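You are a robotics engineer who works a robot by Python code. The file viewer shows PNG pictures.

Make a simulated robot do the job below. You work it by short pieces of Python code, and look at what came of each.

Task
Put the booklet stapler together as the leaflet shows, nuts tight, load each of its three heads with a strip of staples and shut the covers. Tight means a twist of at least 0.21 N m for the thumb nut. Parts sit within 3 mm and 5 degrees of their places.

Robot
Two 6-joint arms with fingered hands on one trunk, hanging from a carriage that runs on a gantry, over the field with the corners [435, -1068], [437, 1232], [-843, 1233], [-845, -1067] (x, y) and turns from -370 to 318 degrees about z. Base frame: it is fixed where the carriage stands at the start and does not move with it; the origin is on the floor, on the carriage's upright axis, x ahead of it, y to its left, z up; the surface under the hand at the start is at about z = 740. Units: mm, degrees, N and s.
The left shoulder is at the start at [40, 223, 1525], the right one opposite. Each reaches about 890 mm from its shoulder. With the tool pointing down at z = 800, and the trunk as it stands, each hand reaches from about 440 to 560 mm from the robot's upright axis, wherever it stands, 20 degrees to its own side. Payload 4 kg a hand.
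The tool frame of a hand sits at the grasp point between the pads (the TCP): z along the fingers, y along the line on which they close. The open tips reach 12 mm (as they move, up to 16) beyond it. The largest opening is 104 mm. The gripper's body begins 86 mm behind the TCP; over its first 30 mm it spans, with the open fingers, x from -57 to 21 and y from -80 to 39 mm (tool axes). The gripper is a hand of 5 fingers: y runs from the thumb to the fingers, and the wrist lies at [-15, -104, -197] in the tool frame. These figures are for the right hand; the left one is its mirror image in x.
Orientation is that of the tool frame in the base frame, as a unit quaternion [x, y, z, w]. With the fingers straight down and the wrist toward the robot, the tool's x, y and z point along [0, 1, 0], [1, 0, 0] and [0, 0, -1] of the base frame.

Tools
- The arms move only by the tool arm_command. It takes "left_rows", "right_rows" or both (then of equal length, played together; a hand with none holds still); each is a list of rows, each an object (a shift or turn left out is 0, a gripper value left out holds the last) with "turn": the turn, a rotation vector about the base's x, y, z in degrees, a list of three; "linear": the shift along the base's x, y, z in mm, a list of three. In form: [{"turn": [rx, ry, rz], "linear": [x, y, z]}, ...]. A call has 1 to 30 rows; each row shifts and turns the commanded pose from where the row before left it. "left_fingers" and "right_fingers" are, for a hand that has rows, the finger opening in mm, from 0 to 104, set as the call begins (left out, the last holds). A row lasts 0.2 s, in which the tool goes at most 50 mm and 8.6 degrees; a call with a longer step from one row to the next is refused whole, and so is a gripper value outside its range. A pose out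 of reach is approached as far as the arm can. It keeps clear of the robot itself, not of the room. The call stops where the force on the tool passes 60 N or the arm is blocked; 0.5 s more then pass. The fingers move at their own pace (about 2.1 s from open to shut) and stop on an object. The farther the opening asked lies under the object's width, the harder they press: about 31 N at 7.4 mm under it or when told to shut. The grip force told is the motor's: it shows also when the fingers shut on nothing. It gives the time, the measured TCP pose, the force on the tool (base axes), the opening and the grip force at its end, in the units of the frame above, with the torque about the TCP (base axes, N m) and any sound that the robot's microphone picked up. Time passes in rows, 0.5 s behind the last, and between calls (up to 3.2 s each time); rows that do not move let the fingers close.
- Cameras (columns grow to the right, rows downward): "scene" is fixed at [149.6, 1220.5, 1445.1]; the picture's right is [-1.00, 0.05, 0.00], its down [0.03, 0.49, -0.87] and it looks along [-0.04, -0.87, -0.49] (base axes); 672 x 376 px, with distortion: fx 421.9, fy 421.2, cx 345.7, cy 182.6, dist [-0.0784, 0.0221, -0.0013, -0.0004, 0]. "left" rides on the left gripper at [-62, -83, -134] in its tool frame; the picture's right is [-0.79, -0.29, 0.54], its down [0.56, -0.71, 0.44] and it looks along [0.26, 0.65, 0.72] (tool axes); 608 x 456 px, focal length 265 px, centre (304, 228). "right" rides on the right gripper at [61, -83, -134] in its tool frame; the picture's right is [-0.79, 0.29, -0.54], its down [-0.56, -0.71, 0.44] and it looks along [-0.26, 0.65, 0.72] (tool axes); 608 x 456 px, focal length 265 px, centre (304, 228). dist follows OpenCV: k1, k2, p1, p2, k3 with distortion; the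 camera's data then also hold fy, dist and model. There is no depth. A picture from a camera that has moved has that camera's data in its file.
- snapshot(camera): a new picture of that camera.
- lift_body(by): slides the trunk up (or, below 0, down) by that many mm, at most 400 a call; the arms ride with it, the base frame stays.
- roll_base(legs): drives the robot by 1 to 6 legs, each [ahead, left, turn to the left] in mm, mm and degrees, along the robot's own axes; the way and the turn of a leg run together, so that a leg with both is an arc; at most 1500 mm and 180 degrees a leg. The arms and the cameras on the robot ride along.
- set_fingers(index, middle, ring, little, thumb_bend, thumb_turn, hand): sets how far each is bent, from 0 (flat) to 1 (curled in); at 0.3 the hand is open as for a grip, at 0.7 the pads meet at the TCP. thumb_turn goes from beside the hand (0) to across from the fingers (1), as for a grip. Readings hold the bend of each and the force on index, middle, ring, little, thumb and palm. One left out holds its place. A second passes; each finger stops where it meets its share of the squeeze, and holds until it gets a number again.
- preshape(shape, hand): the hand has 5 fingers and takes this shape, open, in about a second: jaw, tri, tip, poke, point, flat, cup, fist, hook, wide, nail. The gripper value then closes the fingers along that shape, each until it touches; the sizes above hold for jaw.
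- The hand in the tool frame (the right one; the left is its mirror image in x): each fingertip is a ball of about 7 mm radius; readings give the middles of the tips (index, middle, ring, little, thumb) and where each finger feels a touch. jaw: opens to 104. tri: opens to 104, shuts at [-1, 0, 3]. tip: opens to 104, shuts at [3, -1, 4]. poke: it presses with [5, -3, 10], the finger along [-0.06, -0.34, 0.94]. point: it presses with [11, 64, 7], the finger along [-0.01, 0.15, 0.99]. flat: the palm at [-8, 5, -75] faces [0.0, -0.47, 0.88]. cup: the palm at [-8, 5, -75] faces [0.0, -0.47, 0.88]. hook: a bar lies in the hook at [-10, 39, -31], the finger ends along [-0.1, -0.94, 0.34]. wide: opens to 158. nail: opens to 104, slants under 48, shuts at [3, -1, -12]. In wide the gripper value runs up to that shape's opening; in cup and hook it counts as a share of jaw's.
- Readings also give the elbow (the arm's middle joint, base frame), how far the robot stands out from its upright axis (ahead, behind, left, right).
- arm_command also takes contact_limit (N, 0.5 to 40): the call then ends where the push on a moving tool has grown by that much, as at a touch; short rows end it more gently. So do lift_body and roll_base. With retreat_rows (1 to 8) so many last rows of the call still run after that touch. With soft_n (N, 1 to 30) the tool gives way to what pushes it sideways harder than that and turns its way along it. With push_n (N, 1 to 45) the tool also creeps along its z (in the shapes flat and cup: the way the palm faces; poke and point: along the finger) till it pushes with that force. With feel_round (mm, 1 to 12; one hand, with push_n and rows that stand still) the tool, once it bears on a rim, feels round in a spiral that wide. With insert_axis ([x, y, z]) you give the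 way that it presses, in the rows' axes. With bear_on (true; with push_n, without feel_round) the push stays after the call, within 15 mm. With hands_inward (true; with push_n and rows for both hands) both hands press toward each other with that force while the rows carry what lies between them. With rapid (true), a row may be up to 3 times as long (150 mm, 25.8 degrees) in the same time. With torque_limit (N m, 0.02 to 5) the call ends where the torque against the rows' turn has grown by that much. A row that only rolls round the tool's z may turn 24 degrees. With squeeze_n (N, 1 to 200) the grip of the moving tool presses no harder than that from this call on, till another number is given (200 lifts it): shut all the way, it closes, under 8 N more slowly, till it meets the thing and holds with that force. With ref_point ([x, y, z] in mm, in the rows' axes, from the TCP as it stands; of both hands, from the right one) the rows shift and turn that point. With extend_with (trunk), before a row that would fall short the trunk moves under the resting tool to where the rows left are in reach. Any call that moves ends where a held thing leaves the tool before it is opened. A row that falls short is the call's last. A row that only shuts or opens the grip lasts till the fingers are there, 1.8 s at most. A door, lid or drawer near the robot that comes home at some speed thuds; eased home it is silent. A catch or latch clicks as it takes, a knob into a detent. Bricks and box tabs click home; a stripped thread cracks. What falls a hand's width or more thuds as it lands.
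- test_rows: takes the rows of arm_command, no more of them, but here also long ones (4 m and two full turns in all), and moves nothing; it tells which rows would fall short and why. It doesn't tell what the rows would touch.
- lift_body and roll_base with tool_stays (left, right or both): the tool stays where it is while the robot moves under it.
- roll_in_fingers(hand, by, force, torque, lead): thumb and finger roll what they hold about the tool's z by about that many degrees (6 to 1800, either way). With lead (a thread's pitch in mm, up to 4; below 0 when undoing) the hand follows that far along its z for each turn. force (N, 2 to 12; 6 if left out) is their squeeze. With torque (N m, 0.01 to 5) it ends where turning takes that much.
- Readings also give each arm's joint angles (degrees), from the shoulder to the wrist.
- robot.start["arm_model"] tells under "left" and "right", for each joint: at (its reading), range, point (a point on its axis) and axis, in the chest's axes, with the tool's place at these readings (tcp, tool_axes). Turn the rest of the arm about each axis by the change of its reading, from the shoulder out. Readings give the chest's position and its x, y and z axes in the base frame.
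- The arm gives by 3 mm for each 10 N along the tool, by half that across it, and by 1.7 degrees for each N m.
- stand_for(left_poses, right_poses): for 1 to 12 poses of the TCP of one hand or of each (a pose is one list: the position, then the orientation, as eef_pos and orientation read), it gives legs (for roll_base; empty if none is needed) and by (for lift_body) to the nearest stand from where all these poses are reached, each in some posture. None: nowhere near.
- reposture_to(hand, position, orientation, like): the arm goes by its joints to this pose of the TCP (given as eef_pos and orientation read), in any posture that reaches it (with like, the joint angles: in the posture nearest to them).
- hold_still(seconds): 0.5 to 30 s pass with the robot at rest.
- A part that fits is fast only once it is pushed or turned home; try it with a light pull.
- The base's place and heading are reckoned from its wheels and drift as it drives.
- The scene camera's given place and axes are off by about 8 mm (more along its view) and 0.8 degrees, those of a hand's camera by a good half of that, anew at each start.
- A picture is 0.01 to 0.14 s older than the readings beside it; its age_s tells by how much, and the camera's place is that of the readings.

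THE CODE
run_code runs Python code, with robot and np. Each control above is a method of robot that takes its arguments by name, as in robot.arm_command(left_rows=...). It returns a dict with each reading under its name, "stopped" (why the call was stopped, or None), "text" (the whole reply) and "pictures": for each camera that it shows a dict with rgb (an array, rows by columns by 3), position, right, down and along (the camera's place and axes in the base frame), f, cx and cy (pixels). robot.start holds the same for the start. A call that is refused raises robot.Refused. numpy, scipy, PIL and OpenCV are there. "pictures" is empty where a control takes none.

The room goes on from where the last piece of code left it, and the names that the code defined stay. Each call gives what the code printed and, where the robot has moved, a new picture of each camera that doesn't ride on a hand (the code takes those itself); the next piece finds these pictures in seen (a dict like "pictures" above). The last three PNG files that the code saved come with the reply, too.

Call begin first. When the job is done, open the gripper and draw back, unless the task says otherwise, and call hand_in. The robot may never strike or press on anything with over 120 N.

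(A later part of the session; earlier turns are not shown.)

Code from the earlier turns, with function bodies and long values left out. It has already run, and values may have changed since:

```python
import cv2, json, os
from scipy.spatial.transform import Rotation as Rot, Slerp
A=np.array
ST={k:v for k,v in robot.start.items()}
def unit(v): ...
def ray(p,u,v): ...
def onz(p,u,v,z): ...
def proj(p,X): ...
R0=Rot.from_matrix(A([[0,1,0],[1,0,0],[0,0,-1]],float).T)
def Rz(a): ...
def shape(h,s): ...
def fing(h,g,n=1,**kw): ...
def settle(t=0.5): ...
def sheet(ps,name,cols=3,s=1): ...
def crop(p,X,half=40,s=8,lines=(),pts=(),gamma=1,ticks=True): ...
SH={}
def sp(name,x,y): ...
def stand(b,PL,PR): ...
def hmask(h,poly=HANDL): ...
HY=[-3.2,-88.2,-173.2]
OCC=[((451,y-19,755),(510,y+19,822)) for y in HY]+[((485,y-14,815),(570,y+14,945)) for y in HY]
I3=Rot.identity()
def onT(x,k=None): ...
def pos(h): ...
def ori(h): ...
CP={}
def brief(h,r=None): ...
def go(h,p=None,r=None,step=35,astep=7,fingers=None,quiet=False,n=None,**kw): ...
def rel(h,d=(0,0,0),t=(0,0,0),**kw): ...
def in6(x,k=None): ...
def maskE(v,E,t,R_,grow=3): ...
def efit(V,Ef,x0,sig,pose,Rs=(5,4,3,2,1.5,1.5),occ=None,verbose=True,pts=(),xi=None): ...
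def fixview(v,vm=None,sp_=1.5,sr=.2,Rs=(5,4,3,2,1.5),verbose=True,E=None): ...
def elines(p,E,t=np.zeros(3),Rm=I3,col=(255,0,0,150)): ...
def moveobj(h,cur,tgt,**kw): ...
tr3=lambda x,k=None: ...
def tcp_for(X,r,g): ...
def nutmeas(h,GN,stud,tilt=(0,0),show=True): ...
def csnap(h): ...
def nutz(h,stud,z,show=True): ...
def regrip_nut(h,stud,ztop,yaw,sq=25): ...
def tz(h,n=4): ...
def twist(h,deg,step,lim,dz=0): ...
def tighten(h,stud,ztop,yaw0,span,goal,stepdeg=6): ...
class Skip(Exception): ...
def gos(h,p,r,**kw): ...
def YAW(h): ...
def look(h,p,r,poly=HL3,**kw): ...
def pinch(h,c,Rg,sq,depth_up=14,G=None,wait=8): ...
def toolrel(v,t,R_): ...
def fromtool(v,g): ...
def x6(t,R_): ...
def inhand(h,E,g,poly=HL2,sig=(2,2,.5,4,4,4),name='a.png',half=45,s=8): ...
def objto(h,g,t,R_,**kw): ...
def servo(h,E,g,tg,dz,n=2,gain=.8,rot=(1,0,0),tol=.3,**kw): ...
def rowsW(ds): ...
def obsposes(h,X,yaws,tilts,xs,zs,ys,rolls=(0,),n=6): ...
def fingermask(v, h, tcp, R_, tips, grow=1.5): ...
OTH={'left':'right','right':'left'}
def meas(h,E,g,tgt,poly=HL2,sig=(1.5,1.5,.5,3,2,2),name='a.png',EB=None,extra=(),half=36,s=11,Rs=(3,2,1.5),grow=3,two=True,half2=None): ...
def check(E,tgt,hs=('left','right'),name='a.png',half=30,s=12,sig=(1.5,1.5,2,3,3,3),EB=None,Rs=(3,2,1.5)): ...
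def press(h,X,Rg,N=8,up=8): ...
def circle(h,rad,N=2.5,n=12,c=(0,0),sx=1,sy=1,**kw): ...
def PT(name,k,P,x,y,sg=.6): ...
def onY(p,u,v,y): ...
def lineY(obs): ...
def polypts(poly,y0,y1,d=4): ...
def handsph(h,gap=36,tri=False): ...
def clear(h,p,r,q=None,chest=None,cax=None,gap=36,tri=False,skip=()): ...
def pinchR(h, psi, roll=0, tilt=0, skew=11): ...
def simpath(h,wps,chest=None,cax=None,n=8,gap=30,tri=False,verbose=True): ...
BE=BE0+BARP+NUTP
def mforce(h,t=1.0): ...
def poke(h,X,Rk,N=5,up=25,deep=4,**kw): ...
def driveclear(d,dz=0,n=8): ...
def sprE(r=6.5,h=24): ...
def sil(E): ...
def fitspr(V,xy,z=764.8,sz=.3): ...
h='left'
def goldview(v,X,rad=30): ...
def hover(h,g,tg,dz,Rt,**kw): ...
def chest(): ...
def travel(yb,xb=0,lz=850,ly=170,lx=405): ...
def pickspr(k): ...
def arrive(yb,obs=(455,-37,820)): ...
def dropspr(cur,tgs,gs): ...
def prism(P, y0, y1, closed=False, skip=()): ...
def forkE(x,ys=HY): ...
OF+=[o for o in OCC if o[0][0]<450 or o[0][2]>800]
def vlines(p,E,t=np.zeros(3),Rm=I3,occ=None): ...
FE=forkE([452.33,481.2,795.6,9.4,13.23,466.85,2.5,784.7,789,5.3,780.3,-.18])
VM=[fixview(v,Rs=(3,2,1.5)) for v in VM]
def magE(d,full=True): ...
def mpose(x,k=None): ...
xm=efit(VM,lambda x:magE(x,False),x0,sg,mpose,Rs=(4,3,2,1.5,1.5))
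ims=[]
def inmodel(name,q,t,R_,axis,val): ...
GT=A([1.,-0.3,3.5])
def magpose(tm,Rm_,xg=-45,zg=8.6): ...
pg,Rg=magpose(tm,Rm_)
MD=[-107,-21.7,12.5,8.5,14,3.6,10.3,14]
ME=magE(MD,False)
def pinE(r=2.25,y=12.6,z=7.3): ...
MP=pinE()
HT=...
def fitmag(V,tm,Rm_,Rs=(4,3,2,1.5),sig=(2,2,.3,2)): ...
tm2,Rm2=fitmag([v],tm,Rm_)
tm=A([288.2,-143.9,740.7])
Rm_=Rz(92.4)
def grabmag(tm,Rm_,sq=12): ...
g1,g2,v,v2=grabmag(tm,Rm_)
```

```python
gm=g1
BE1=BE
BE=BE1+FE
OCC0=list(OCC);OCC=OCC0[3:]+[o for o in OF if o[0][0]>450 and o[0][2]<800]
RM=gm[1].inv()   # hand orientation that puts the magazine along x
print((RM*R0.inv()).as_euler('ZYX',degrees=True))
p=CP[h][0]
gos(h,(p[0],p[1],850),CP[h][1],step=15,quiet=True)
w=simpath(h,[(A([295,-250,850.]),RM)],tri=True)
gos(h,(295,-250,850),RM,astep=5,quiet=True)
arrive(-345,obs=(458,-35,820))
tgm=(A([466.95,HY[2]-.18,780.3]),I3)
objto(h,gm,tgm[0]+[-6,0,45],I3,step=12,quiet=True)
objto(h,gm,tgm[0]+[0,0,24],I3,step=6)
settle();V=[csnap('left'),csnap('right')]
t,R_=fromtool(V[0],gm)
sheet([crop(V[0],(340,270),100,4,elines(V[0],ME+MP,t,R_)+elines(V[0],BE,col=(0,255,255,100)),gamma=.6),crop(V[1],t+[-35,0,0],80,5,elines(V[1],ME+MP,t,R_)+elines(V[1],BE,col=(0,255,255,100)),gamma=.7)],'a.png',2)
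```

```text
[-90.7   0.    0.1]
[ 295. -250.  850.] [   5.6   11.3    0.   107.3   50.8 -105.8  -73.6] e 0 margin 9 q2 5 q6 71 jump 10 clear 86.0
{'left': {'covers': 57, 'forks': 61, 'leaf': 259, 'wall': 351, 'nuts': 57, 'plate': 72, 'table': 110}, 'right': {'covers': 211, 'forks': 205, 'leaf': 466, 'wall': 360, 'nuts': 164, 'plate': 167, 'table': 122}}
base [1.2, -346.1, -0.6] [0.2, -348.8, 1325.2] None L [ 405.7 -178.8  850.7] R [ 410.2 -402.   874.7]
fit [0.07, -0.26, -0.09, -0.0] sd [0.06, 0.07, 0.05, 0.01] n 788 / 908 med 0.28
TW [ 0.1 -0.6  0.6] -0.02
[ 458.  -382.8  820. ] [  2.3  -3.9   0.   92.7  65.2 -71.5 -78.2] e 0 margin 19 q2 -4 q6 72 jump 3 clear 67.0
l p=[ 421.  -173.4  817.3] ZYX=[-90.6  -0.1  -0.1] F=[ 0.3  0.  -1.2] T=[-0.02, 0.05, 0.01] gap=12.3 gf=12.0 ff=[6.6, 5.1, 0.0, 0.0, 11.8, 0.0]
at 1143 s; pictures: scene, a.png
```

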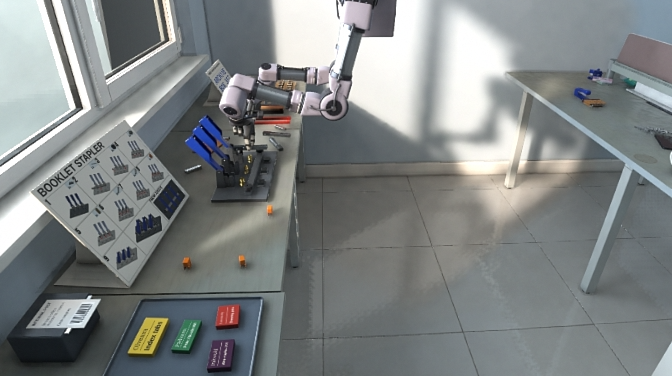

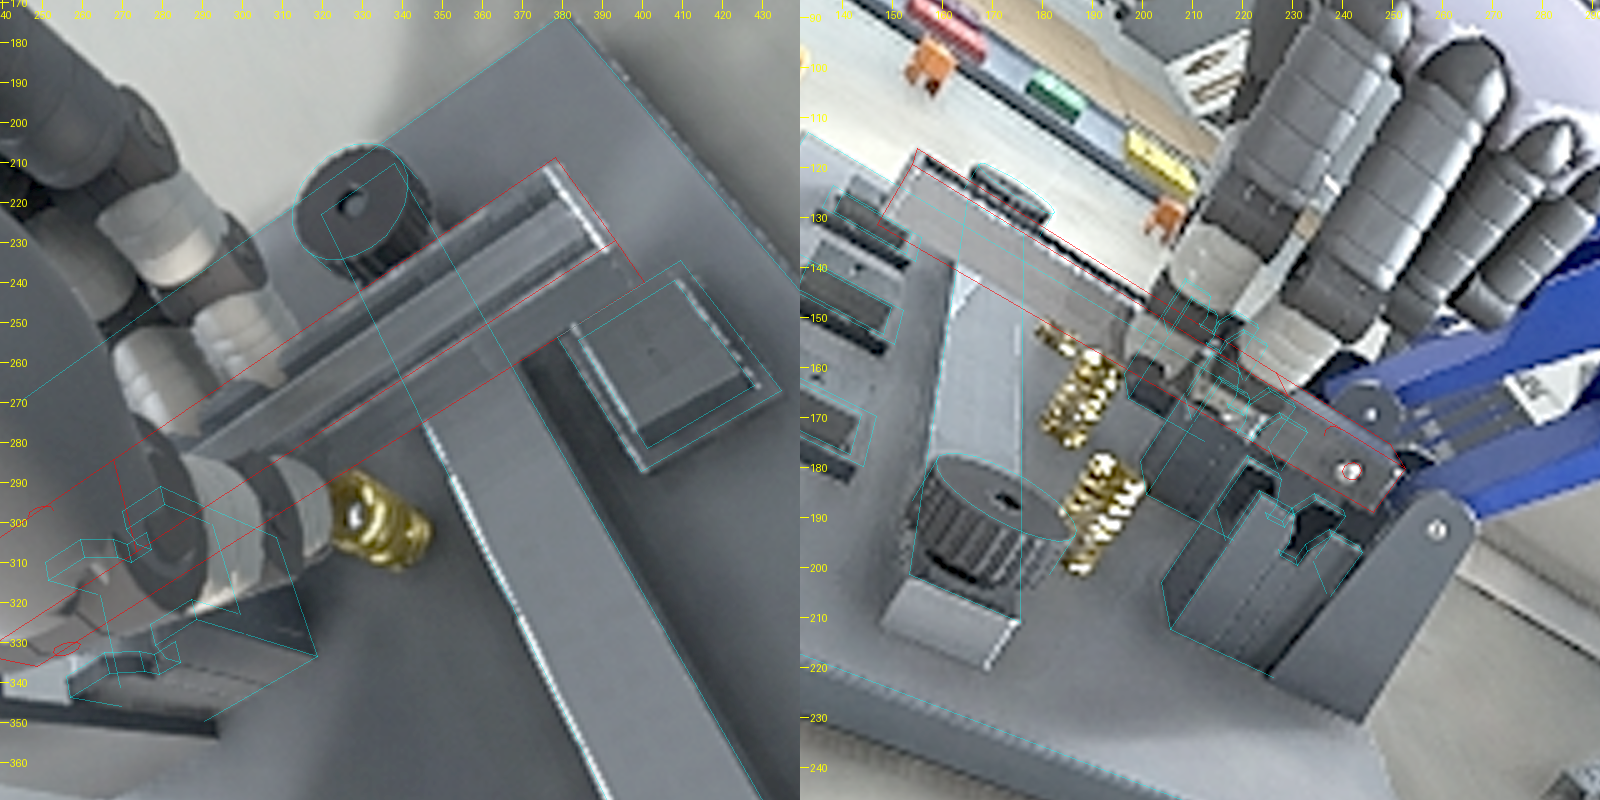

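```python
def fingermask(v,h,tcp,R_,tips,grow=1.5):
    m=np.zeros((456,608),np.uint8);sx=-1 if h=='left' else 1;tri_=ST[h+'_shape'] in('tri','jaw')
    S=[]
    for k,dirn in [(0,A([sx*.1,.72,-.68])),(4,A([0,-.45,-.9]))]+([(1,A([0,.72,-.68]))] if tri_ else []):
        for s in np.arange(0,30,2.5): S.append([*(A(tips[k])+unit(dirn)*s),7.3+s*.12])
    Hs=handsph(h,max(ST[h+'_finger_gap'],5),tri_);S+=list(Hs[Hs[:,2]<-13])
    for s in S:
        X=tcp+R_.apply(s[:3]);d=(X-v['position'])@v['along']
        if d>20: cv2.circle(m,tuple(np.round(proj(v,X)).astype(int).tolist()),int(s[3]*v['f']/d+grow),1,-1)
    q=dict(v);q['mask']=v['mask']|m;return q
def meas2(h,E,g,tgt,poly=HT,sig=(1,1,1,1,1,1),name='a.png',Rs=(3,2,1.5),c0=(340,270),h0=90,c1=(0,0,0),h1=60,extra=(),occ=None,show=None):
    settle();v=csnap(h);v['mask']=hmask(h,poly);t,R_=fromtool(v,g)
    vf=fixview(v,maskE(v,E,t,R_,3),Rs=(4,3,2,1.5),verbose=False)
    o=csnap(OTH[h]);t,R_=fromtool(vf,g);om=fingermask(o,h,vf['tcp'],vf['R'],ST[h+'_fingertips'],1)
    of=fixview(o,maskE(om,E,t,R_,2),Rs=(3,2,1.5),verbose=False)
    V=[vf,fingermask(of,h,vf['tcp'],vf['R'],ST[h+'_fingertips'],0)]
    x=efit(V,E,x6(t,R_),sig,in6,Rs=Rs,verbose=False,occ=occ);t,R_=in6(x);g2=toolrel(vf,t,R_)
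    print('  tool',g2[0],np.round((g2[1]*g[1].inv()).as_rotvec(degrees=True),1),' err',np.round(t-tgt[0],2).tolist(),np.round((R_*tgt[1].inv()).as_euler('ZYX',degrees=True),1),'n',efit.n,'med',round(efit.med,2),'fix',vf['fix'],of['fix'])
    ln=lambda w:elines(w,E if show is None else show,t,R_)+elines(w,BE,col=(0,255,255,90))+[l for e in extra for l in elines(w,e,col=(0,255,0,150))]
    if name: sheet([crop(vf,c0,h0,450//h0,ln(vf),gamma=.6),crop(V[1],t+c1,h1,450//h1,ln(V[1]),gamma=.7)],name,2)
    meas2.V=V
    return (t,R_),g2,vf
def servo2(h,E,g,tg,dz,n=3,gain=.7,rg=(.7,.7,.5),tol=.4,atol=.7,**kw):
    for i in range(n+1):
        cur,g2,vf=meas2(h,E,g,tg,**kw)
        e=cur[0]-tg[0]-[0,0,dz];ea=(cur[1]*tg[1].inv()).as_euler('ZYX',degrees=True)
        if i==n or(abs(e[0])<2*tol and abs(e[1])<tol and np.abs(ea*A(rg)/.7).max()<atol and abs(e[2])<1): break
        moveobj(h,cur,(cur[0]-e*[gain,gain,.9],Rot.from_euler('ZYX',-ea*A(rg),degrees=True)*cur[1]),step=2,astep=1,quiet=True)
    return cur,g2,vf
kwm=dict(c1=(-35,0,0),h1=75,occ=OF)
cur,g2,vf=servo2(h,ME+MP,gm,tgm,18.5,n=3,**kwm)
```

```text
tool [45.1 -2.3 12.5] [ 0.6  0.  -0.4]  err [0.46, 1.26, 24.31] [0.5 0.2 0.5] n 197 med 0.29 fix [0.1 0.5 0.5] [-0.3 -0.5 -0.6]
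  tool [44.9 -1.9 12.6] [ 0.3 -0.8  0.3]  err [0.3, -0.6, 19.05] [-0.6  0.5  0.2] n 199 med 0.33 fix [-0.7  0.4 -0.1] [-0.4 -0.5 -0.7]
  tool [46.1 -2.4 11.3] [-0.4  0.5 -0.6]  err [0.65, 0.45, 19.55] [ 0.8 -1.3 -0.7] n 186 med 0.28 fix [0.1 0.2 0.6] [-0.3 -0.5 -0.7]
  tool [46.1 -2.3 11.3] [-0.3  0.5 -0.6]  err [0.28, -0.04, 18.71] [ 0.1 -0.1 -0.4] n 184 med 0.29 fix [0.1 0.7 0.6] [-0.3 -0.5 -0.7]
at 1147 s; pictures: scene, a.png
```

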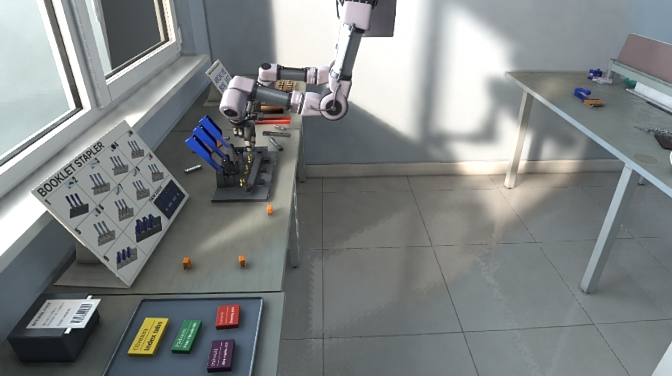

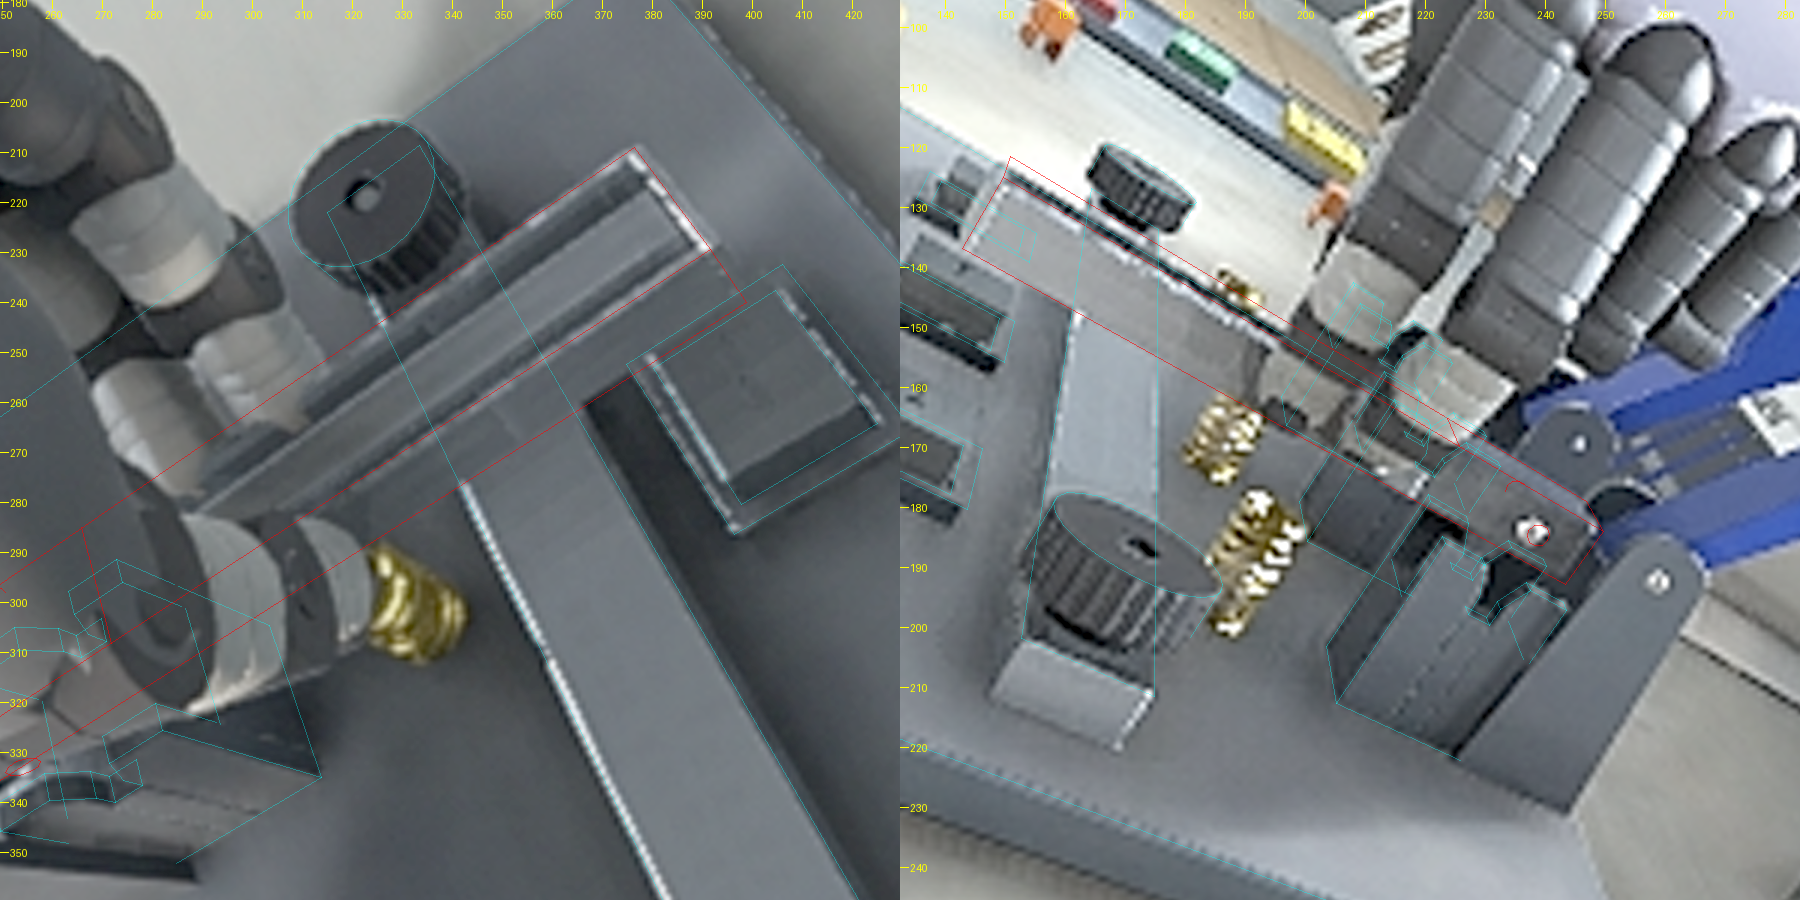

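```python
f0=mforce(h,.6)
r=rel(h,(0.2,0,-8),step=1,contact_limit=3)
print(mforce(h,.6)-f0)
cur,g2,vf=meas2(h,ME+MP,gm,tgm,**kwm)
```

```text
l p=[ 419.5 -174.5  802.1] ZYX=[-91.2  -0.   -0.3] F=[ 0.2  1.  -0.4] T=[0.0, -0.02, -0.03] gap=12.3 gf=12.2 ff=[6.4, 5.4, 0.0, 0.0, 11.8, 0.1]
[-0.3 -0.3  0.2]
  tool [44.9 -1.5 11.8] [-0.3 -0.1  0.3]  err [-0.86, -0.8, 10.06] [-0.8  0.5 -0.4] n 186 med 0.26 fix [-0.3  0.3  0.5] [-0.3 -0.2 -0.7]
at 1151 s; pictures: scene, a.png
```

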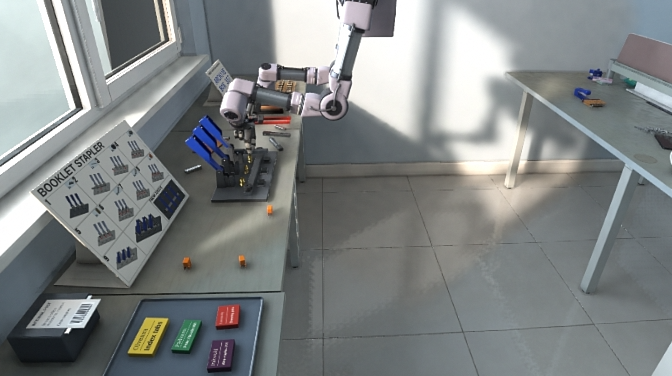

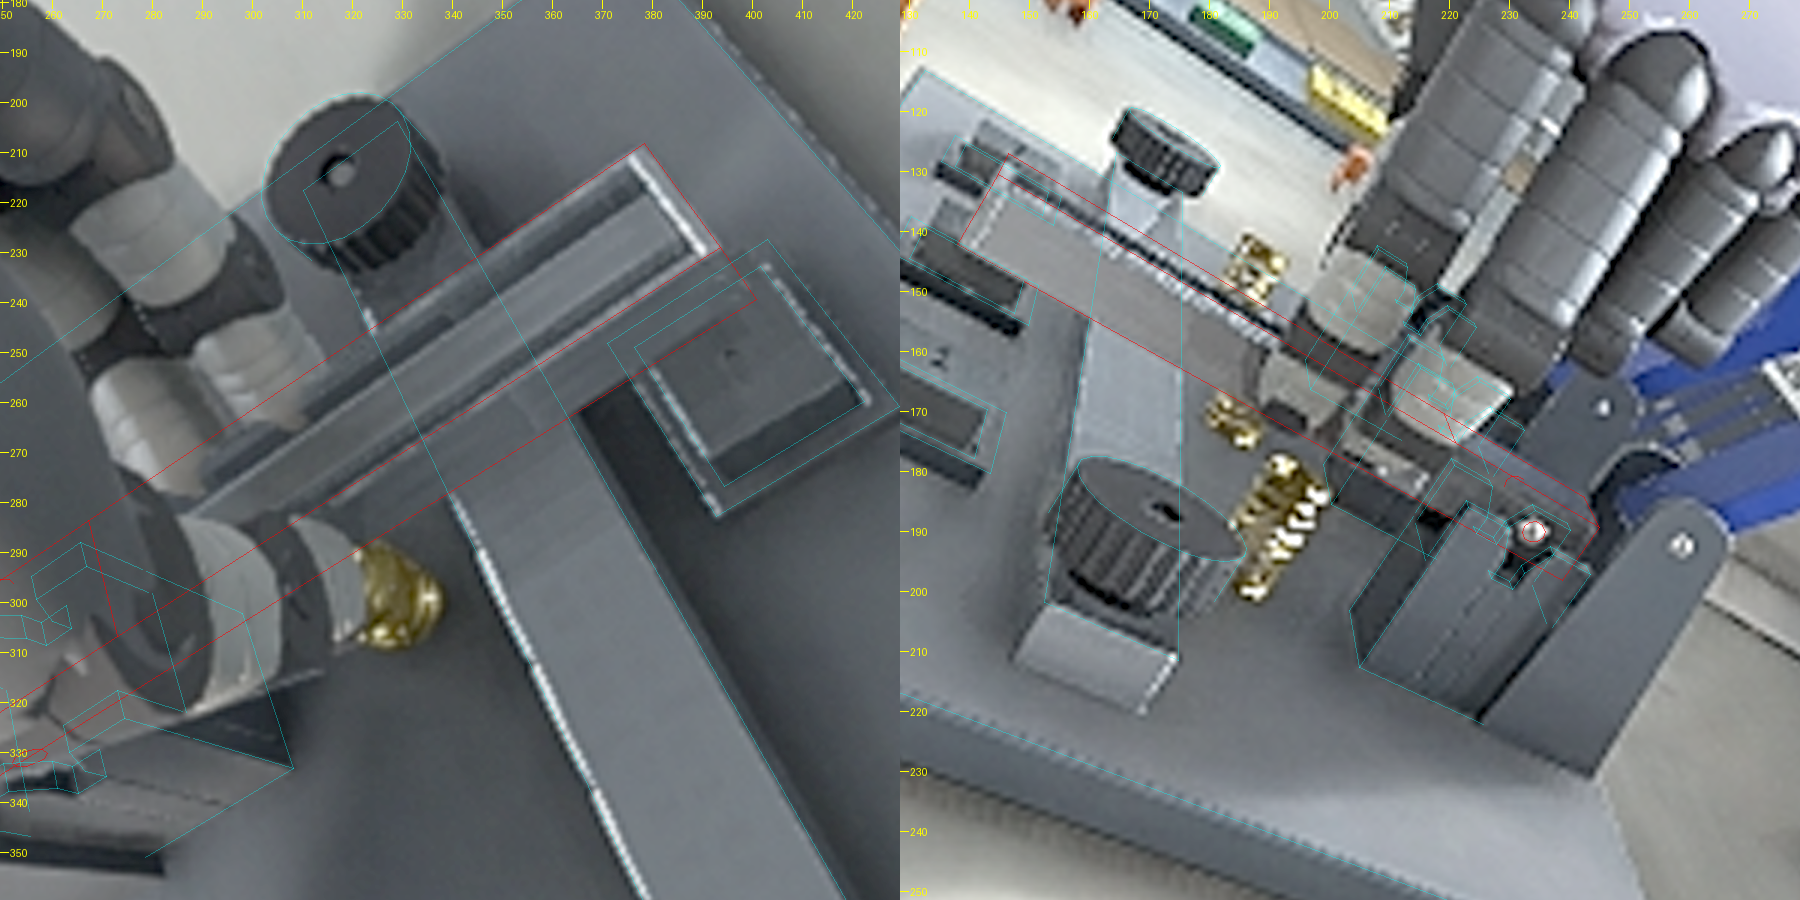

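```python
r=rel(h,(0.5,0.3,-11.5),step=1,contact_limit=3)
print(mforce(h,.6)-f0, ST['left_ft_torque'])
cur,g2,vf=meas2(h,ME+MP,gm,tgm,**kwm)
```

```text
l p=[ 421.4 -173.9  791.8] ZYX=[-91.2  -0.1  -0.3] F=[-0.8 -0.7  0. ] T=[-0.01, -0.02, 0.0] gap=12.3 gf=11.6 ff=[6.2, 5.9, 0.0, 0.0, 11.7, 0.0] STOP:stopped in row 12 (left hand): the force on the tool changed by as much as was asked; the commanded pose now lies on the row's line, as far along as t
[-0.4 -0.6  1.2] [-0.04, -0.02, 0.0]
  tool [45.1 -2.6 11.3] [ 0.6  0.4 -0.4]  err [0.11, 0.51, 0.15] [-0.1  0.1  0.4] n 185 med 0.33 fix [-0.1  0.6  0.7] [-0.3 -0.2 -0.7]
at 1155 s; pictures: scene, a.png
```

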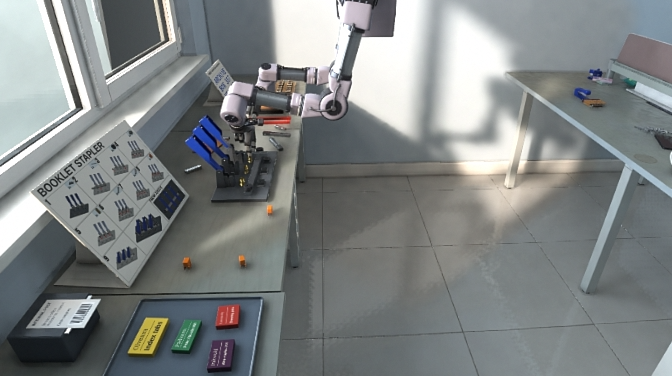

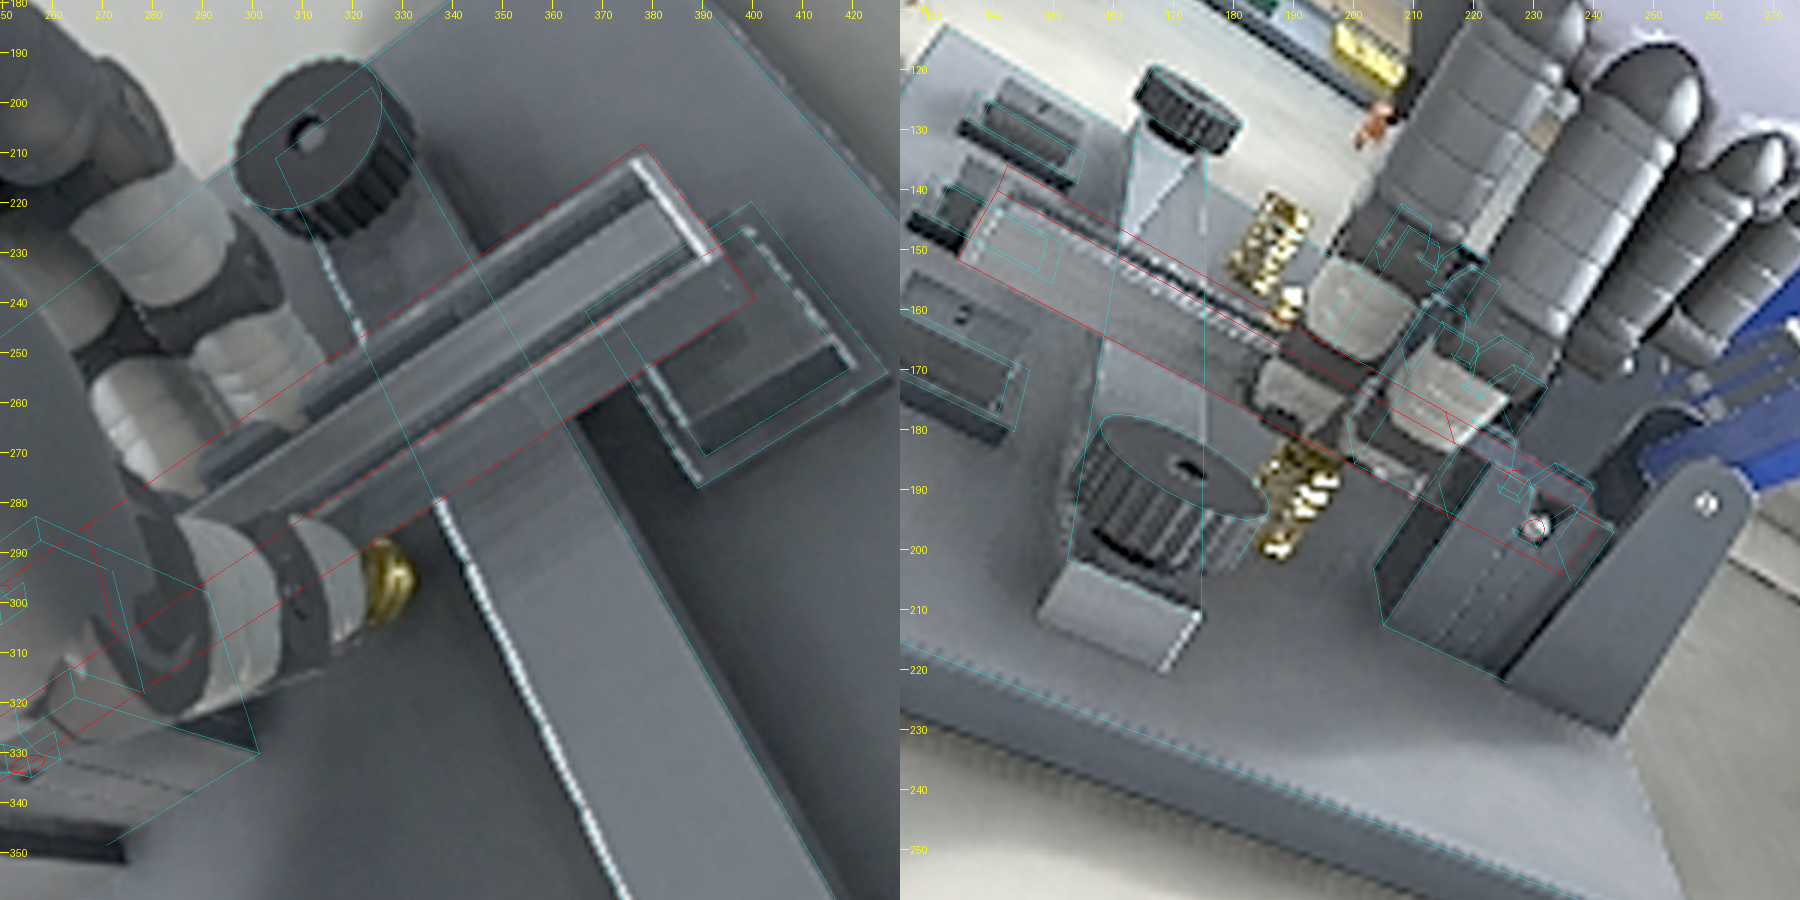

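```python
r=rel(h,(0,0,-3),step=.6,contact_limit=7)
print(mforce(h,.6)-f0, ST['left_ft_torque'])
fing(h,30,6,quiet=True)
rel(h,(0,0,24),step=5,quiet=True)
def check2(E,tgt,hs=('left','right'),name='a.png',sig=(1.5,1.5,2,2,2,2),Rs=(3,2,1.5),c=(0,0,0),half=(90,70),occ=None,show=None):
    settle();V=[]
    for k in hs:
        v=csnap(k);v['mask']=hmask(k,HT);v=fingermask(v,OTH[k],pos(OTH[k]),ori(OTH[k]),ST[OTH[k]+'_fingertips'],1)
        V.append(fixview(v,maskE(v,E,*tgt,2),Rs=(3,2,1.5),verbose=False))
    x=efit(V,E,x6(*tgt),sig,in6,Rs=Rs,verbose=False,occ=occ);t,R_=in6(x)
    print('check err',np.round(t-tgt[0],2).tolist(),np.round((R_*tgt[1].inv()).as_euler('ZYX',degrees=True),1),'n',efit.n,'med',round(efit.med,2))
    if name: sheet([crop(v,t+c,hf,450//hf,elines(v,E if show is None else show,t,R_),gamma=.6) for v,hf in zip(V,half)],name,2)
    check2.V=V
    return t,R_
t,R_=check2(ME+MP,tgm,c=(-50,0,7),occ=OF)
```

```text
l p=[ 421.8 -174.1  791.7] ZYX=[-91.2  -0.1  -0.3] F=[0.2 0.7 2.1] T=[-0.02, 0.03, 0.02] gap=12.3 gf=11.7 ff=[6.5, 5.6, 0.0, 0.2, 12.3, 0.0] STOP:stopped in row 5 (left hand): the force on the tool changed by as much as was asked; the commanded pose now lies on the row's line, as far along as th
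[-0.6  0.   2.5] [-0.02, 0.0, -0.02]
check err [0.25, 1.12, 0.12] [0.5 0.4 0.6] n 229 med 0.27
at 1162 s; pictures: scene, a.png
```

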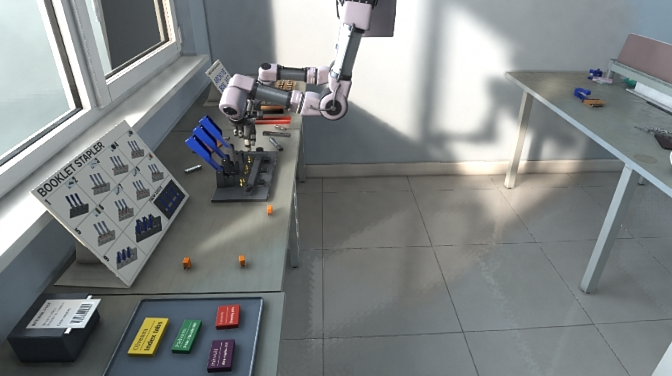

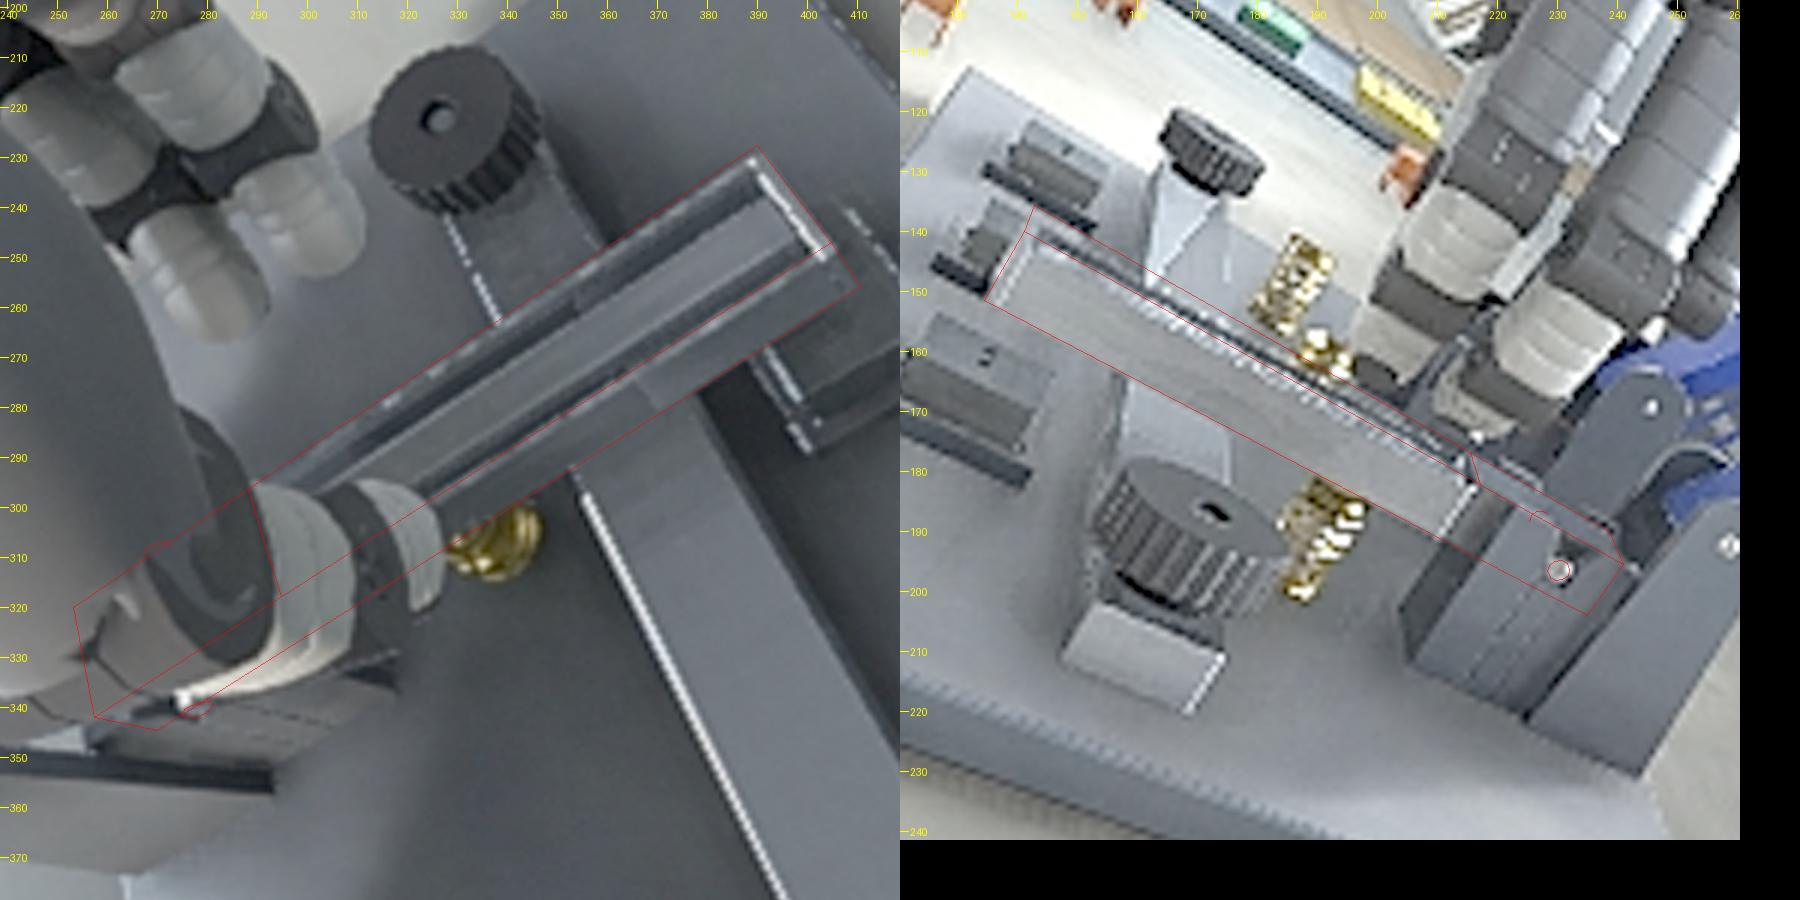

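```python
MD=[-106.8,-21.7,12.5,8.5,13.5,3.6,10.3,14]
ME=magE(MD,False)
OCC.append(((361,HY[2]-8,781),(479,HY[2]+8,793)))
rel(h,(0,0,30),step=10,quiet=True)
v=VM[1]
a,b=onz(v,(1470-912)/1.5,248/1.5,754),onz(v,(1478-912)/1.5,118/1.5,754);print(a,b)
hd=np.degrees(np.arctan2(*(a-b)[1::-1]));t2=a-Rz(hd).apply([12.5,0,0]);t2[2]=740.7
t2,R2=fitmag(VM[1:],t2,Rz(hd),Rs=(6,4,3,2,1.5),sig=(4,4,.3,4))
a,b=onz(v,(1465-912)/1.5,63/1.5,754),onz(v,(1612-912)/1.5,60/1.5,754);print(a,b)
hd=np.degrees(np.arctan2(*(a-b)[1::-1]));t3=a-Rz(hd).apply([12.5,0,0]);t3[2]=740.7
t3,R3=fitmag(VM[1:2],t3,Rz(hd),Rs=(4,3,2,1.5),sig=(4,4,.3,4))
sheet([crop(VM[1],(400,100),100,4,elines(VM[1],ME+MP,t2,R2)+elines(VM[1],ME+MP,t3,R3),gamma=.7),crop(VM[3],(470,100),100,4,elines(VM[3],ME+MP,t2,R2),gamma=.7)],'a.png',2)
for t,R_ in((t2,R2),(t3,R3)): print(magpose(t,R_)[0],(magpose(t,R_)[1]*R0.inv()).as_euler('ZYX',degrees=True))
pg,Rg=magpose(t2,R2)
for b in [(-60,-680,1325,0),(-60,-720,1325,0),(-60,-760,1325,0),(0,-740,1325,0)]:
    stand(b,[('g',pg,Rg),('up',pg+[0,0,90],Rg)],[])
```

```text
[ 319.9 -286.4  754. ] [ 370.8 -395.7  754. ]
fit [328.8, -297.56, 740.85, 113.87] sd [0.16, 0.19, 0.21, 0.1] n 335 / 517 med 0.54
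[ 417.5 -461.8  754. ] [ 294.4 -432.3  754. ]
fit [402.28, -457.28, 740.67, -13.68] sd [0.42, 0.49, 0.29, 0.29] n 123 / 125 med 0.31
[ 347.7 -339.5  753. ] [23.9  0.   0. ]
[ 357.5 -446.7  752.8] [-103.7    0.     0. ]
(-60, -680, 1325, 0) g:28(5) up:29(7) 
(-60, -720, 1325, 0) g:35(12) up:30(16) 
(-60, -760, 1325, 0) g:41(18) up:32(26) 
(0, -740, 1325, 0) g:41(18) up:23(26)
at 1163 s; pictures: scene, a.png
```

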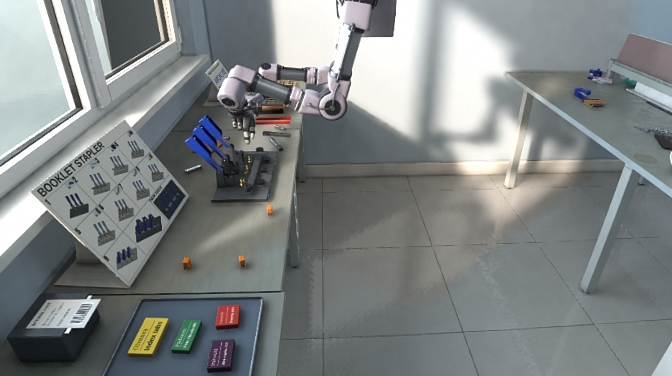

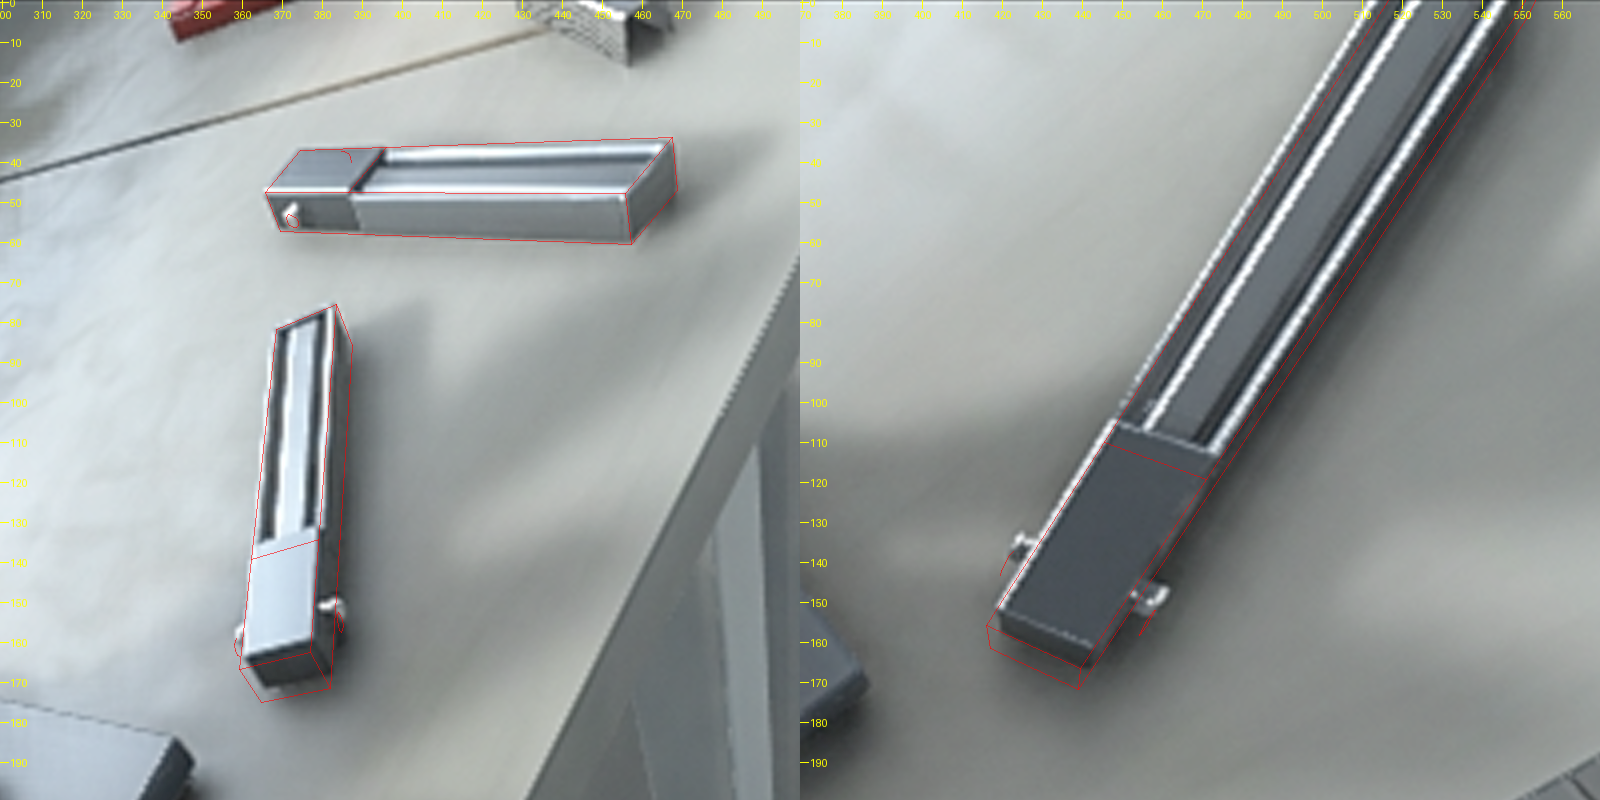

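```python
sc=seen['scene'];print(onz(sc,420,176,0),onz(sc,330,177,0),onz(sc,250,76,741))
t2=t2+R2.apply([-4,0,0])
travel(-700,xb=-50)
pg,Rg=magpose(t2,R2)
w=simpath(h,[(A([345,-380,850.]),Rz(-40)*R0),(pg+[0,0,60],Rg),(pg,Rg)],gap=28,tri=True)
```

```text
[ -524.6 -1425.7     0. ] [  125.2 -1444.1    -0. ] [  617.7 -1444.1   741. ]
{'left': {'covers': 58, 'forks': 60, 'leaf': 260, 'wall': 351, 'nuts': 56, 'plate': 72, 'table': 110}, 'right': {'covers': 213, 'forks': 207, 'leaf': 468, 'wall': 360, 'nuts': 166, 'plate': 169, 'table': 123}}
base [-54.3, -703.8, -0.6] [-53.9, -707.1, 1325.3] None L [ 350.5 -539.1  848.6] R [ 355.6 -761.7  877.1]
[ 345. -380.  850.] [-13.6  34.1   0.  117.   49.3 -65.3 -26.6] e 0 margin 11 q2 6 q6 65 jump 7 clear 109.0
[ 349.3 -343.2  813. ] [-14.6  12.4   0.  110.   -7.  -62.9  32.7] e 0 margin 27 q2 12 q6 60 jump 8 clear 73.0
[ 349.3 -343.2  753. ] [-13.7  10.    0.   98.3  -9.8 -52.   33.7] e 0 margin 33 q2 10 q6 52 jump 2 clear 13.0
at 1168 s; pictures: scene
```

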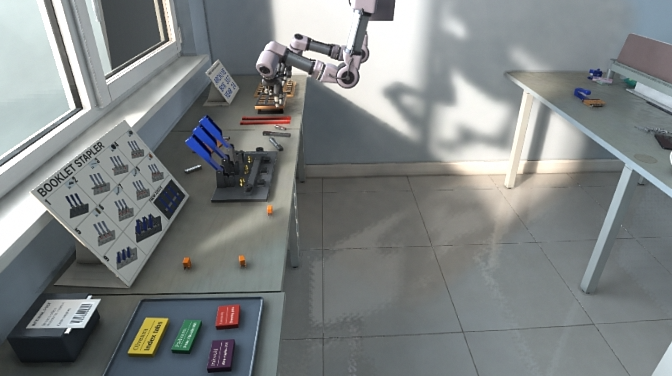

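```python
VT=[]
VT.append(look(h,(365,-520,800),Rz(-90)*R0,poly=HT,step=15))
VT.append(look(h,(370,-490,795),Rz(-50)*R0,poly=HT,step=15))
gos(h,(345,-400,830),Rz(-30)*R0,quiet=True)
va=look(h,pg+[0,0,60],Rg,poly=HT)
v=look(h,pg+[0,0,22],Rg,poly=HT,step=10)
tm2,Rm2=fitmag([v],t2,R2,Rs=(7,5,4,3,2,1.5),sig=(4,4,.2,3))
sheet([crop(v,(340,280),110,4,elines(v,ME+MP,tm2,Rm2),gamma=.6),crop(va,(340,280),110,4,elines(va,ME+MP,tm2,Rm2),gamma=.6)],'a.png',2)
sheet(VT,'b.png',2,1.5)
```

```text
fit [329.46, -300.36, 740.81, 114.98] sd [0.4, 0.27, 0.2, 0.31] n 96 / 108 med 0.26
at 1178 s; pictures: scene, a.png, b.png
```

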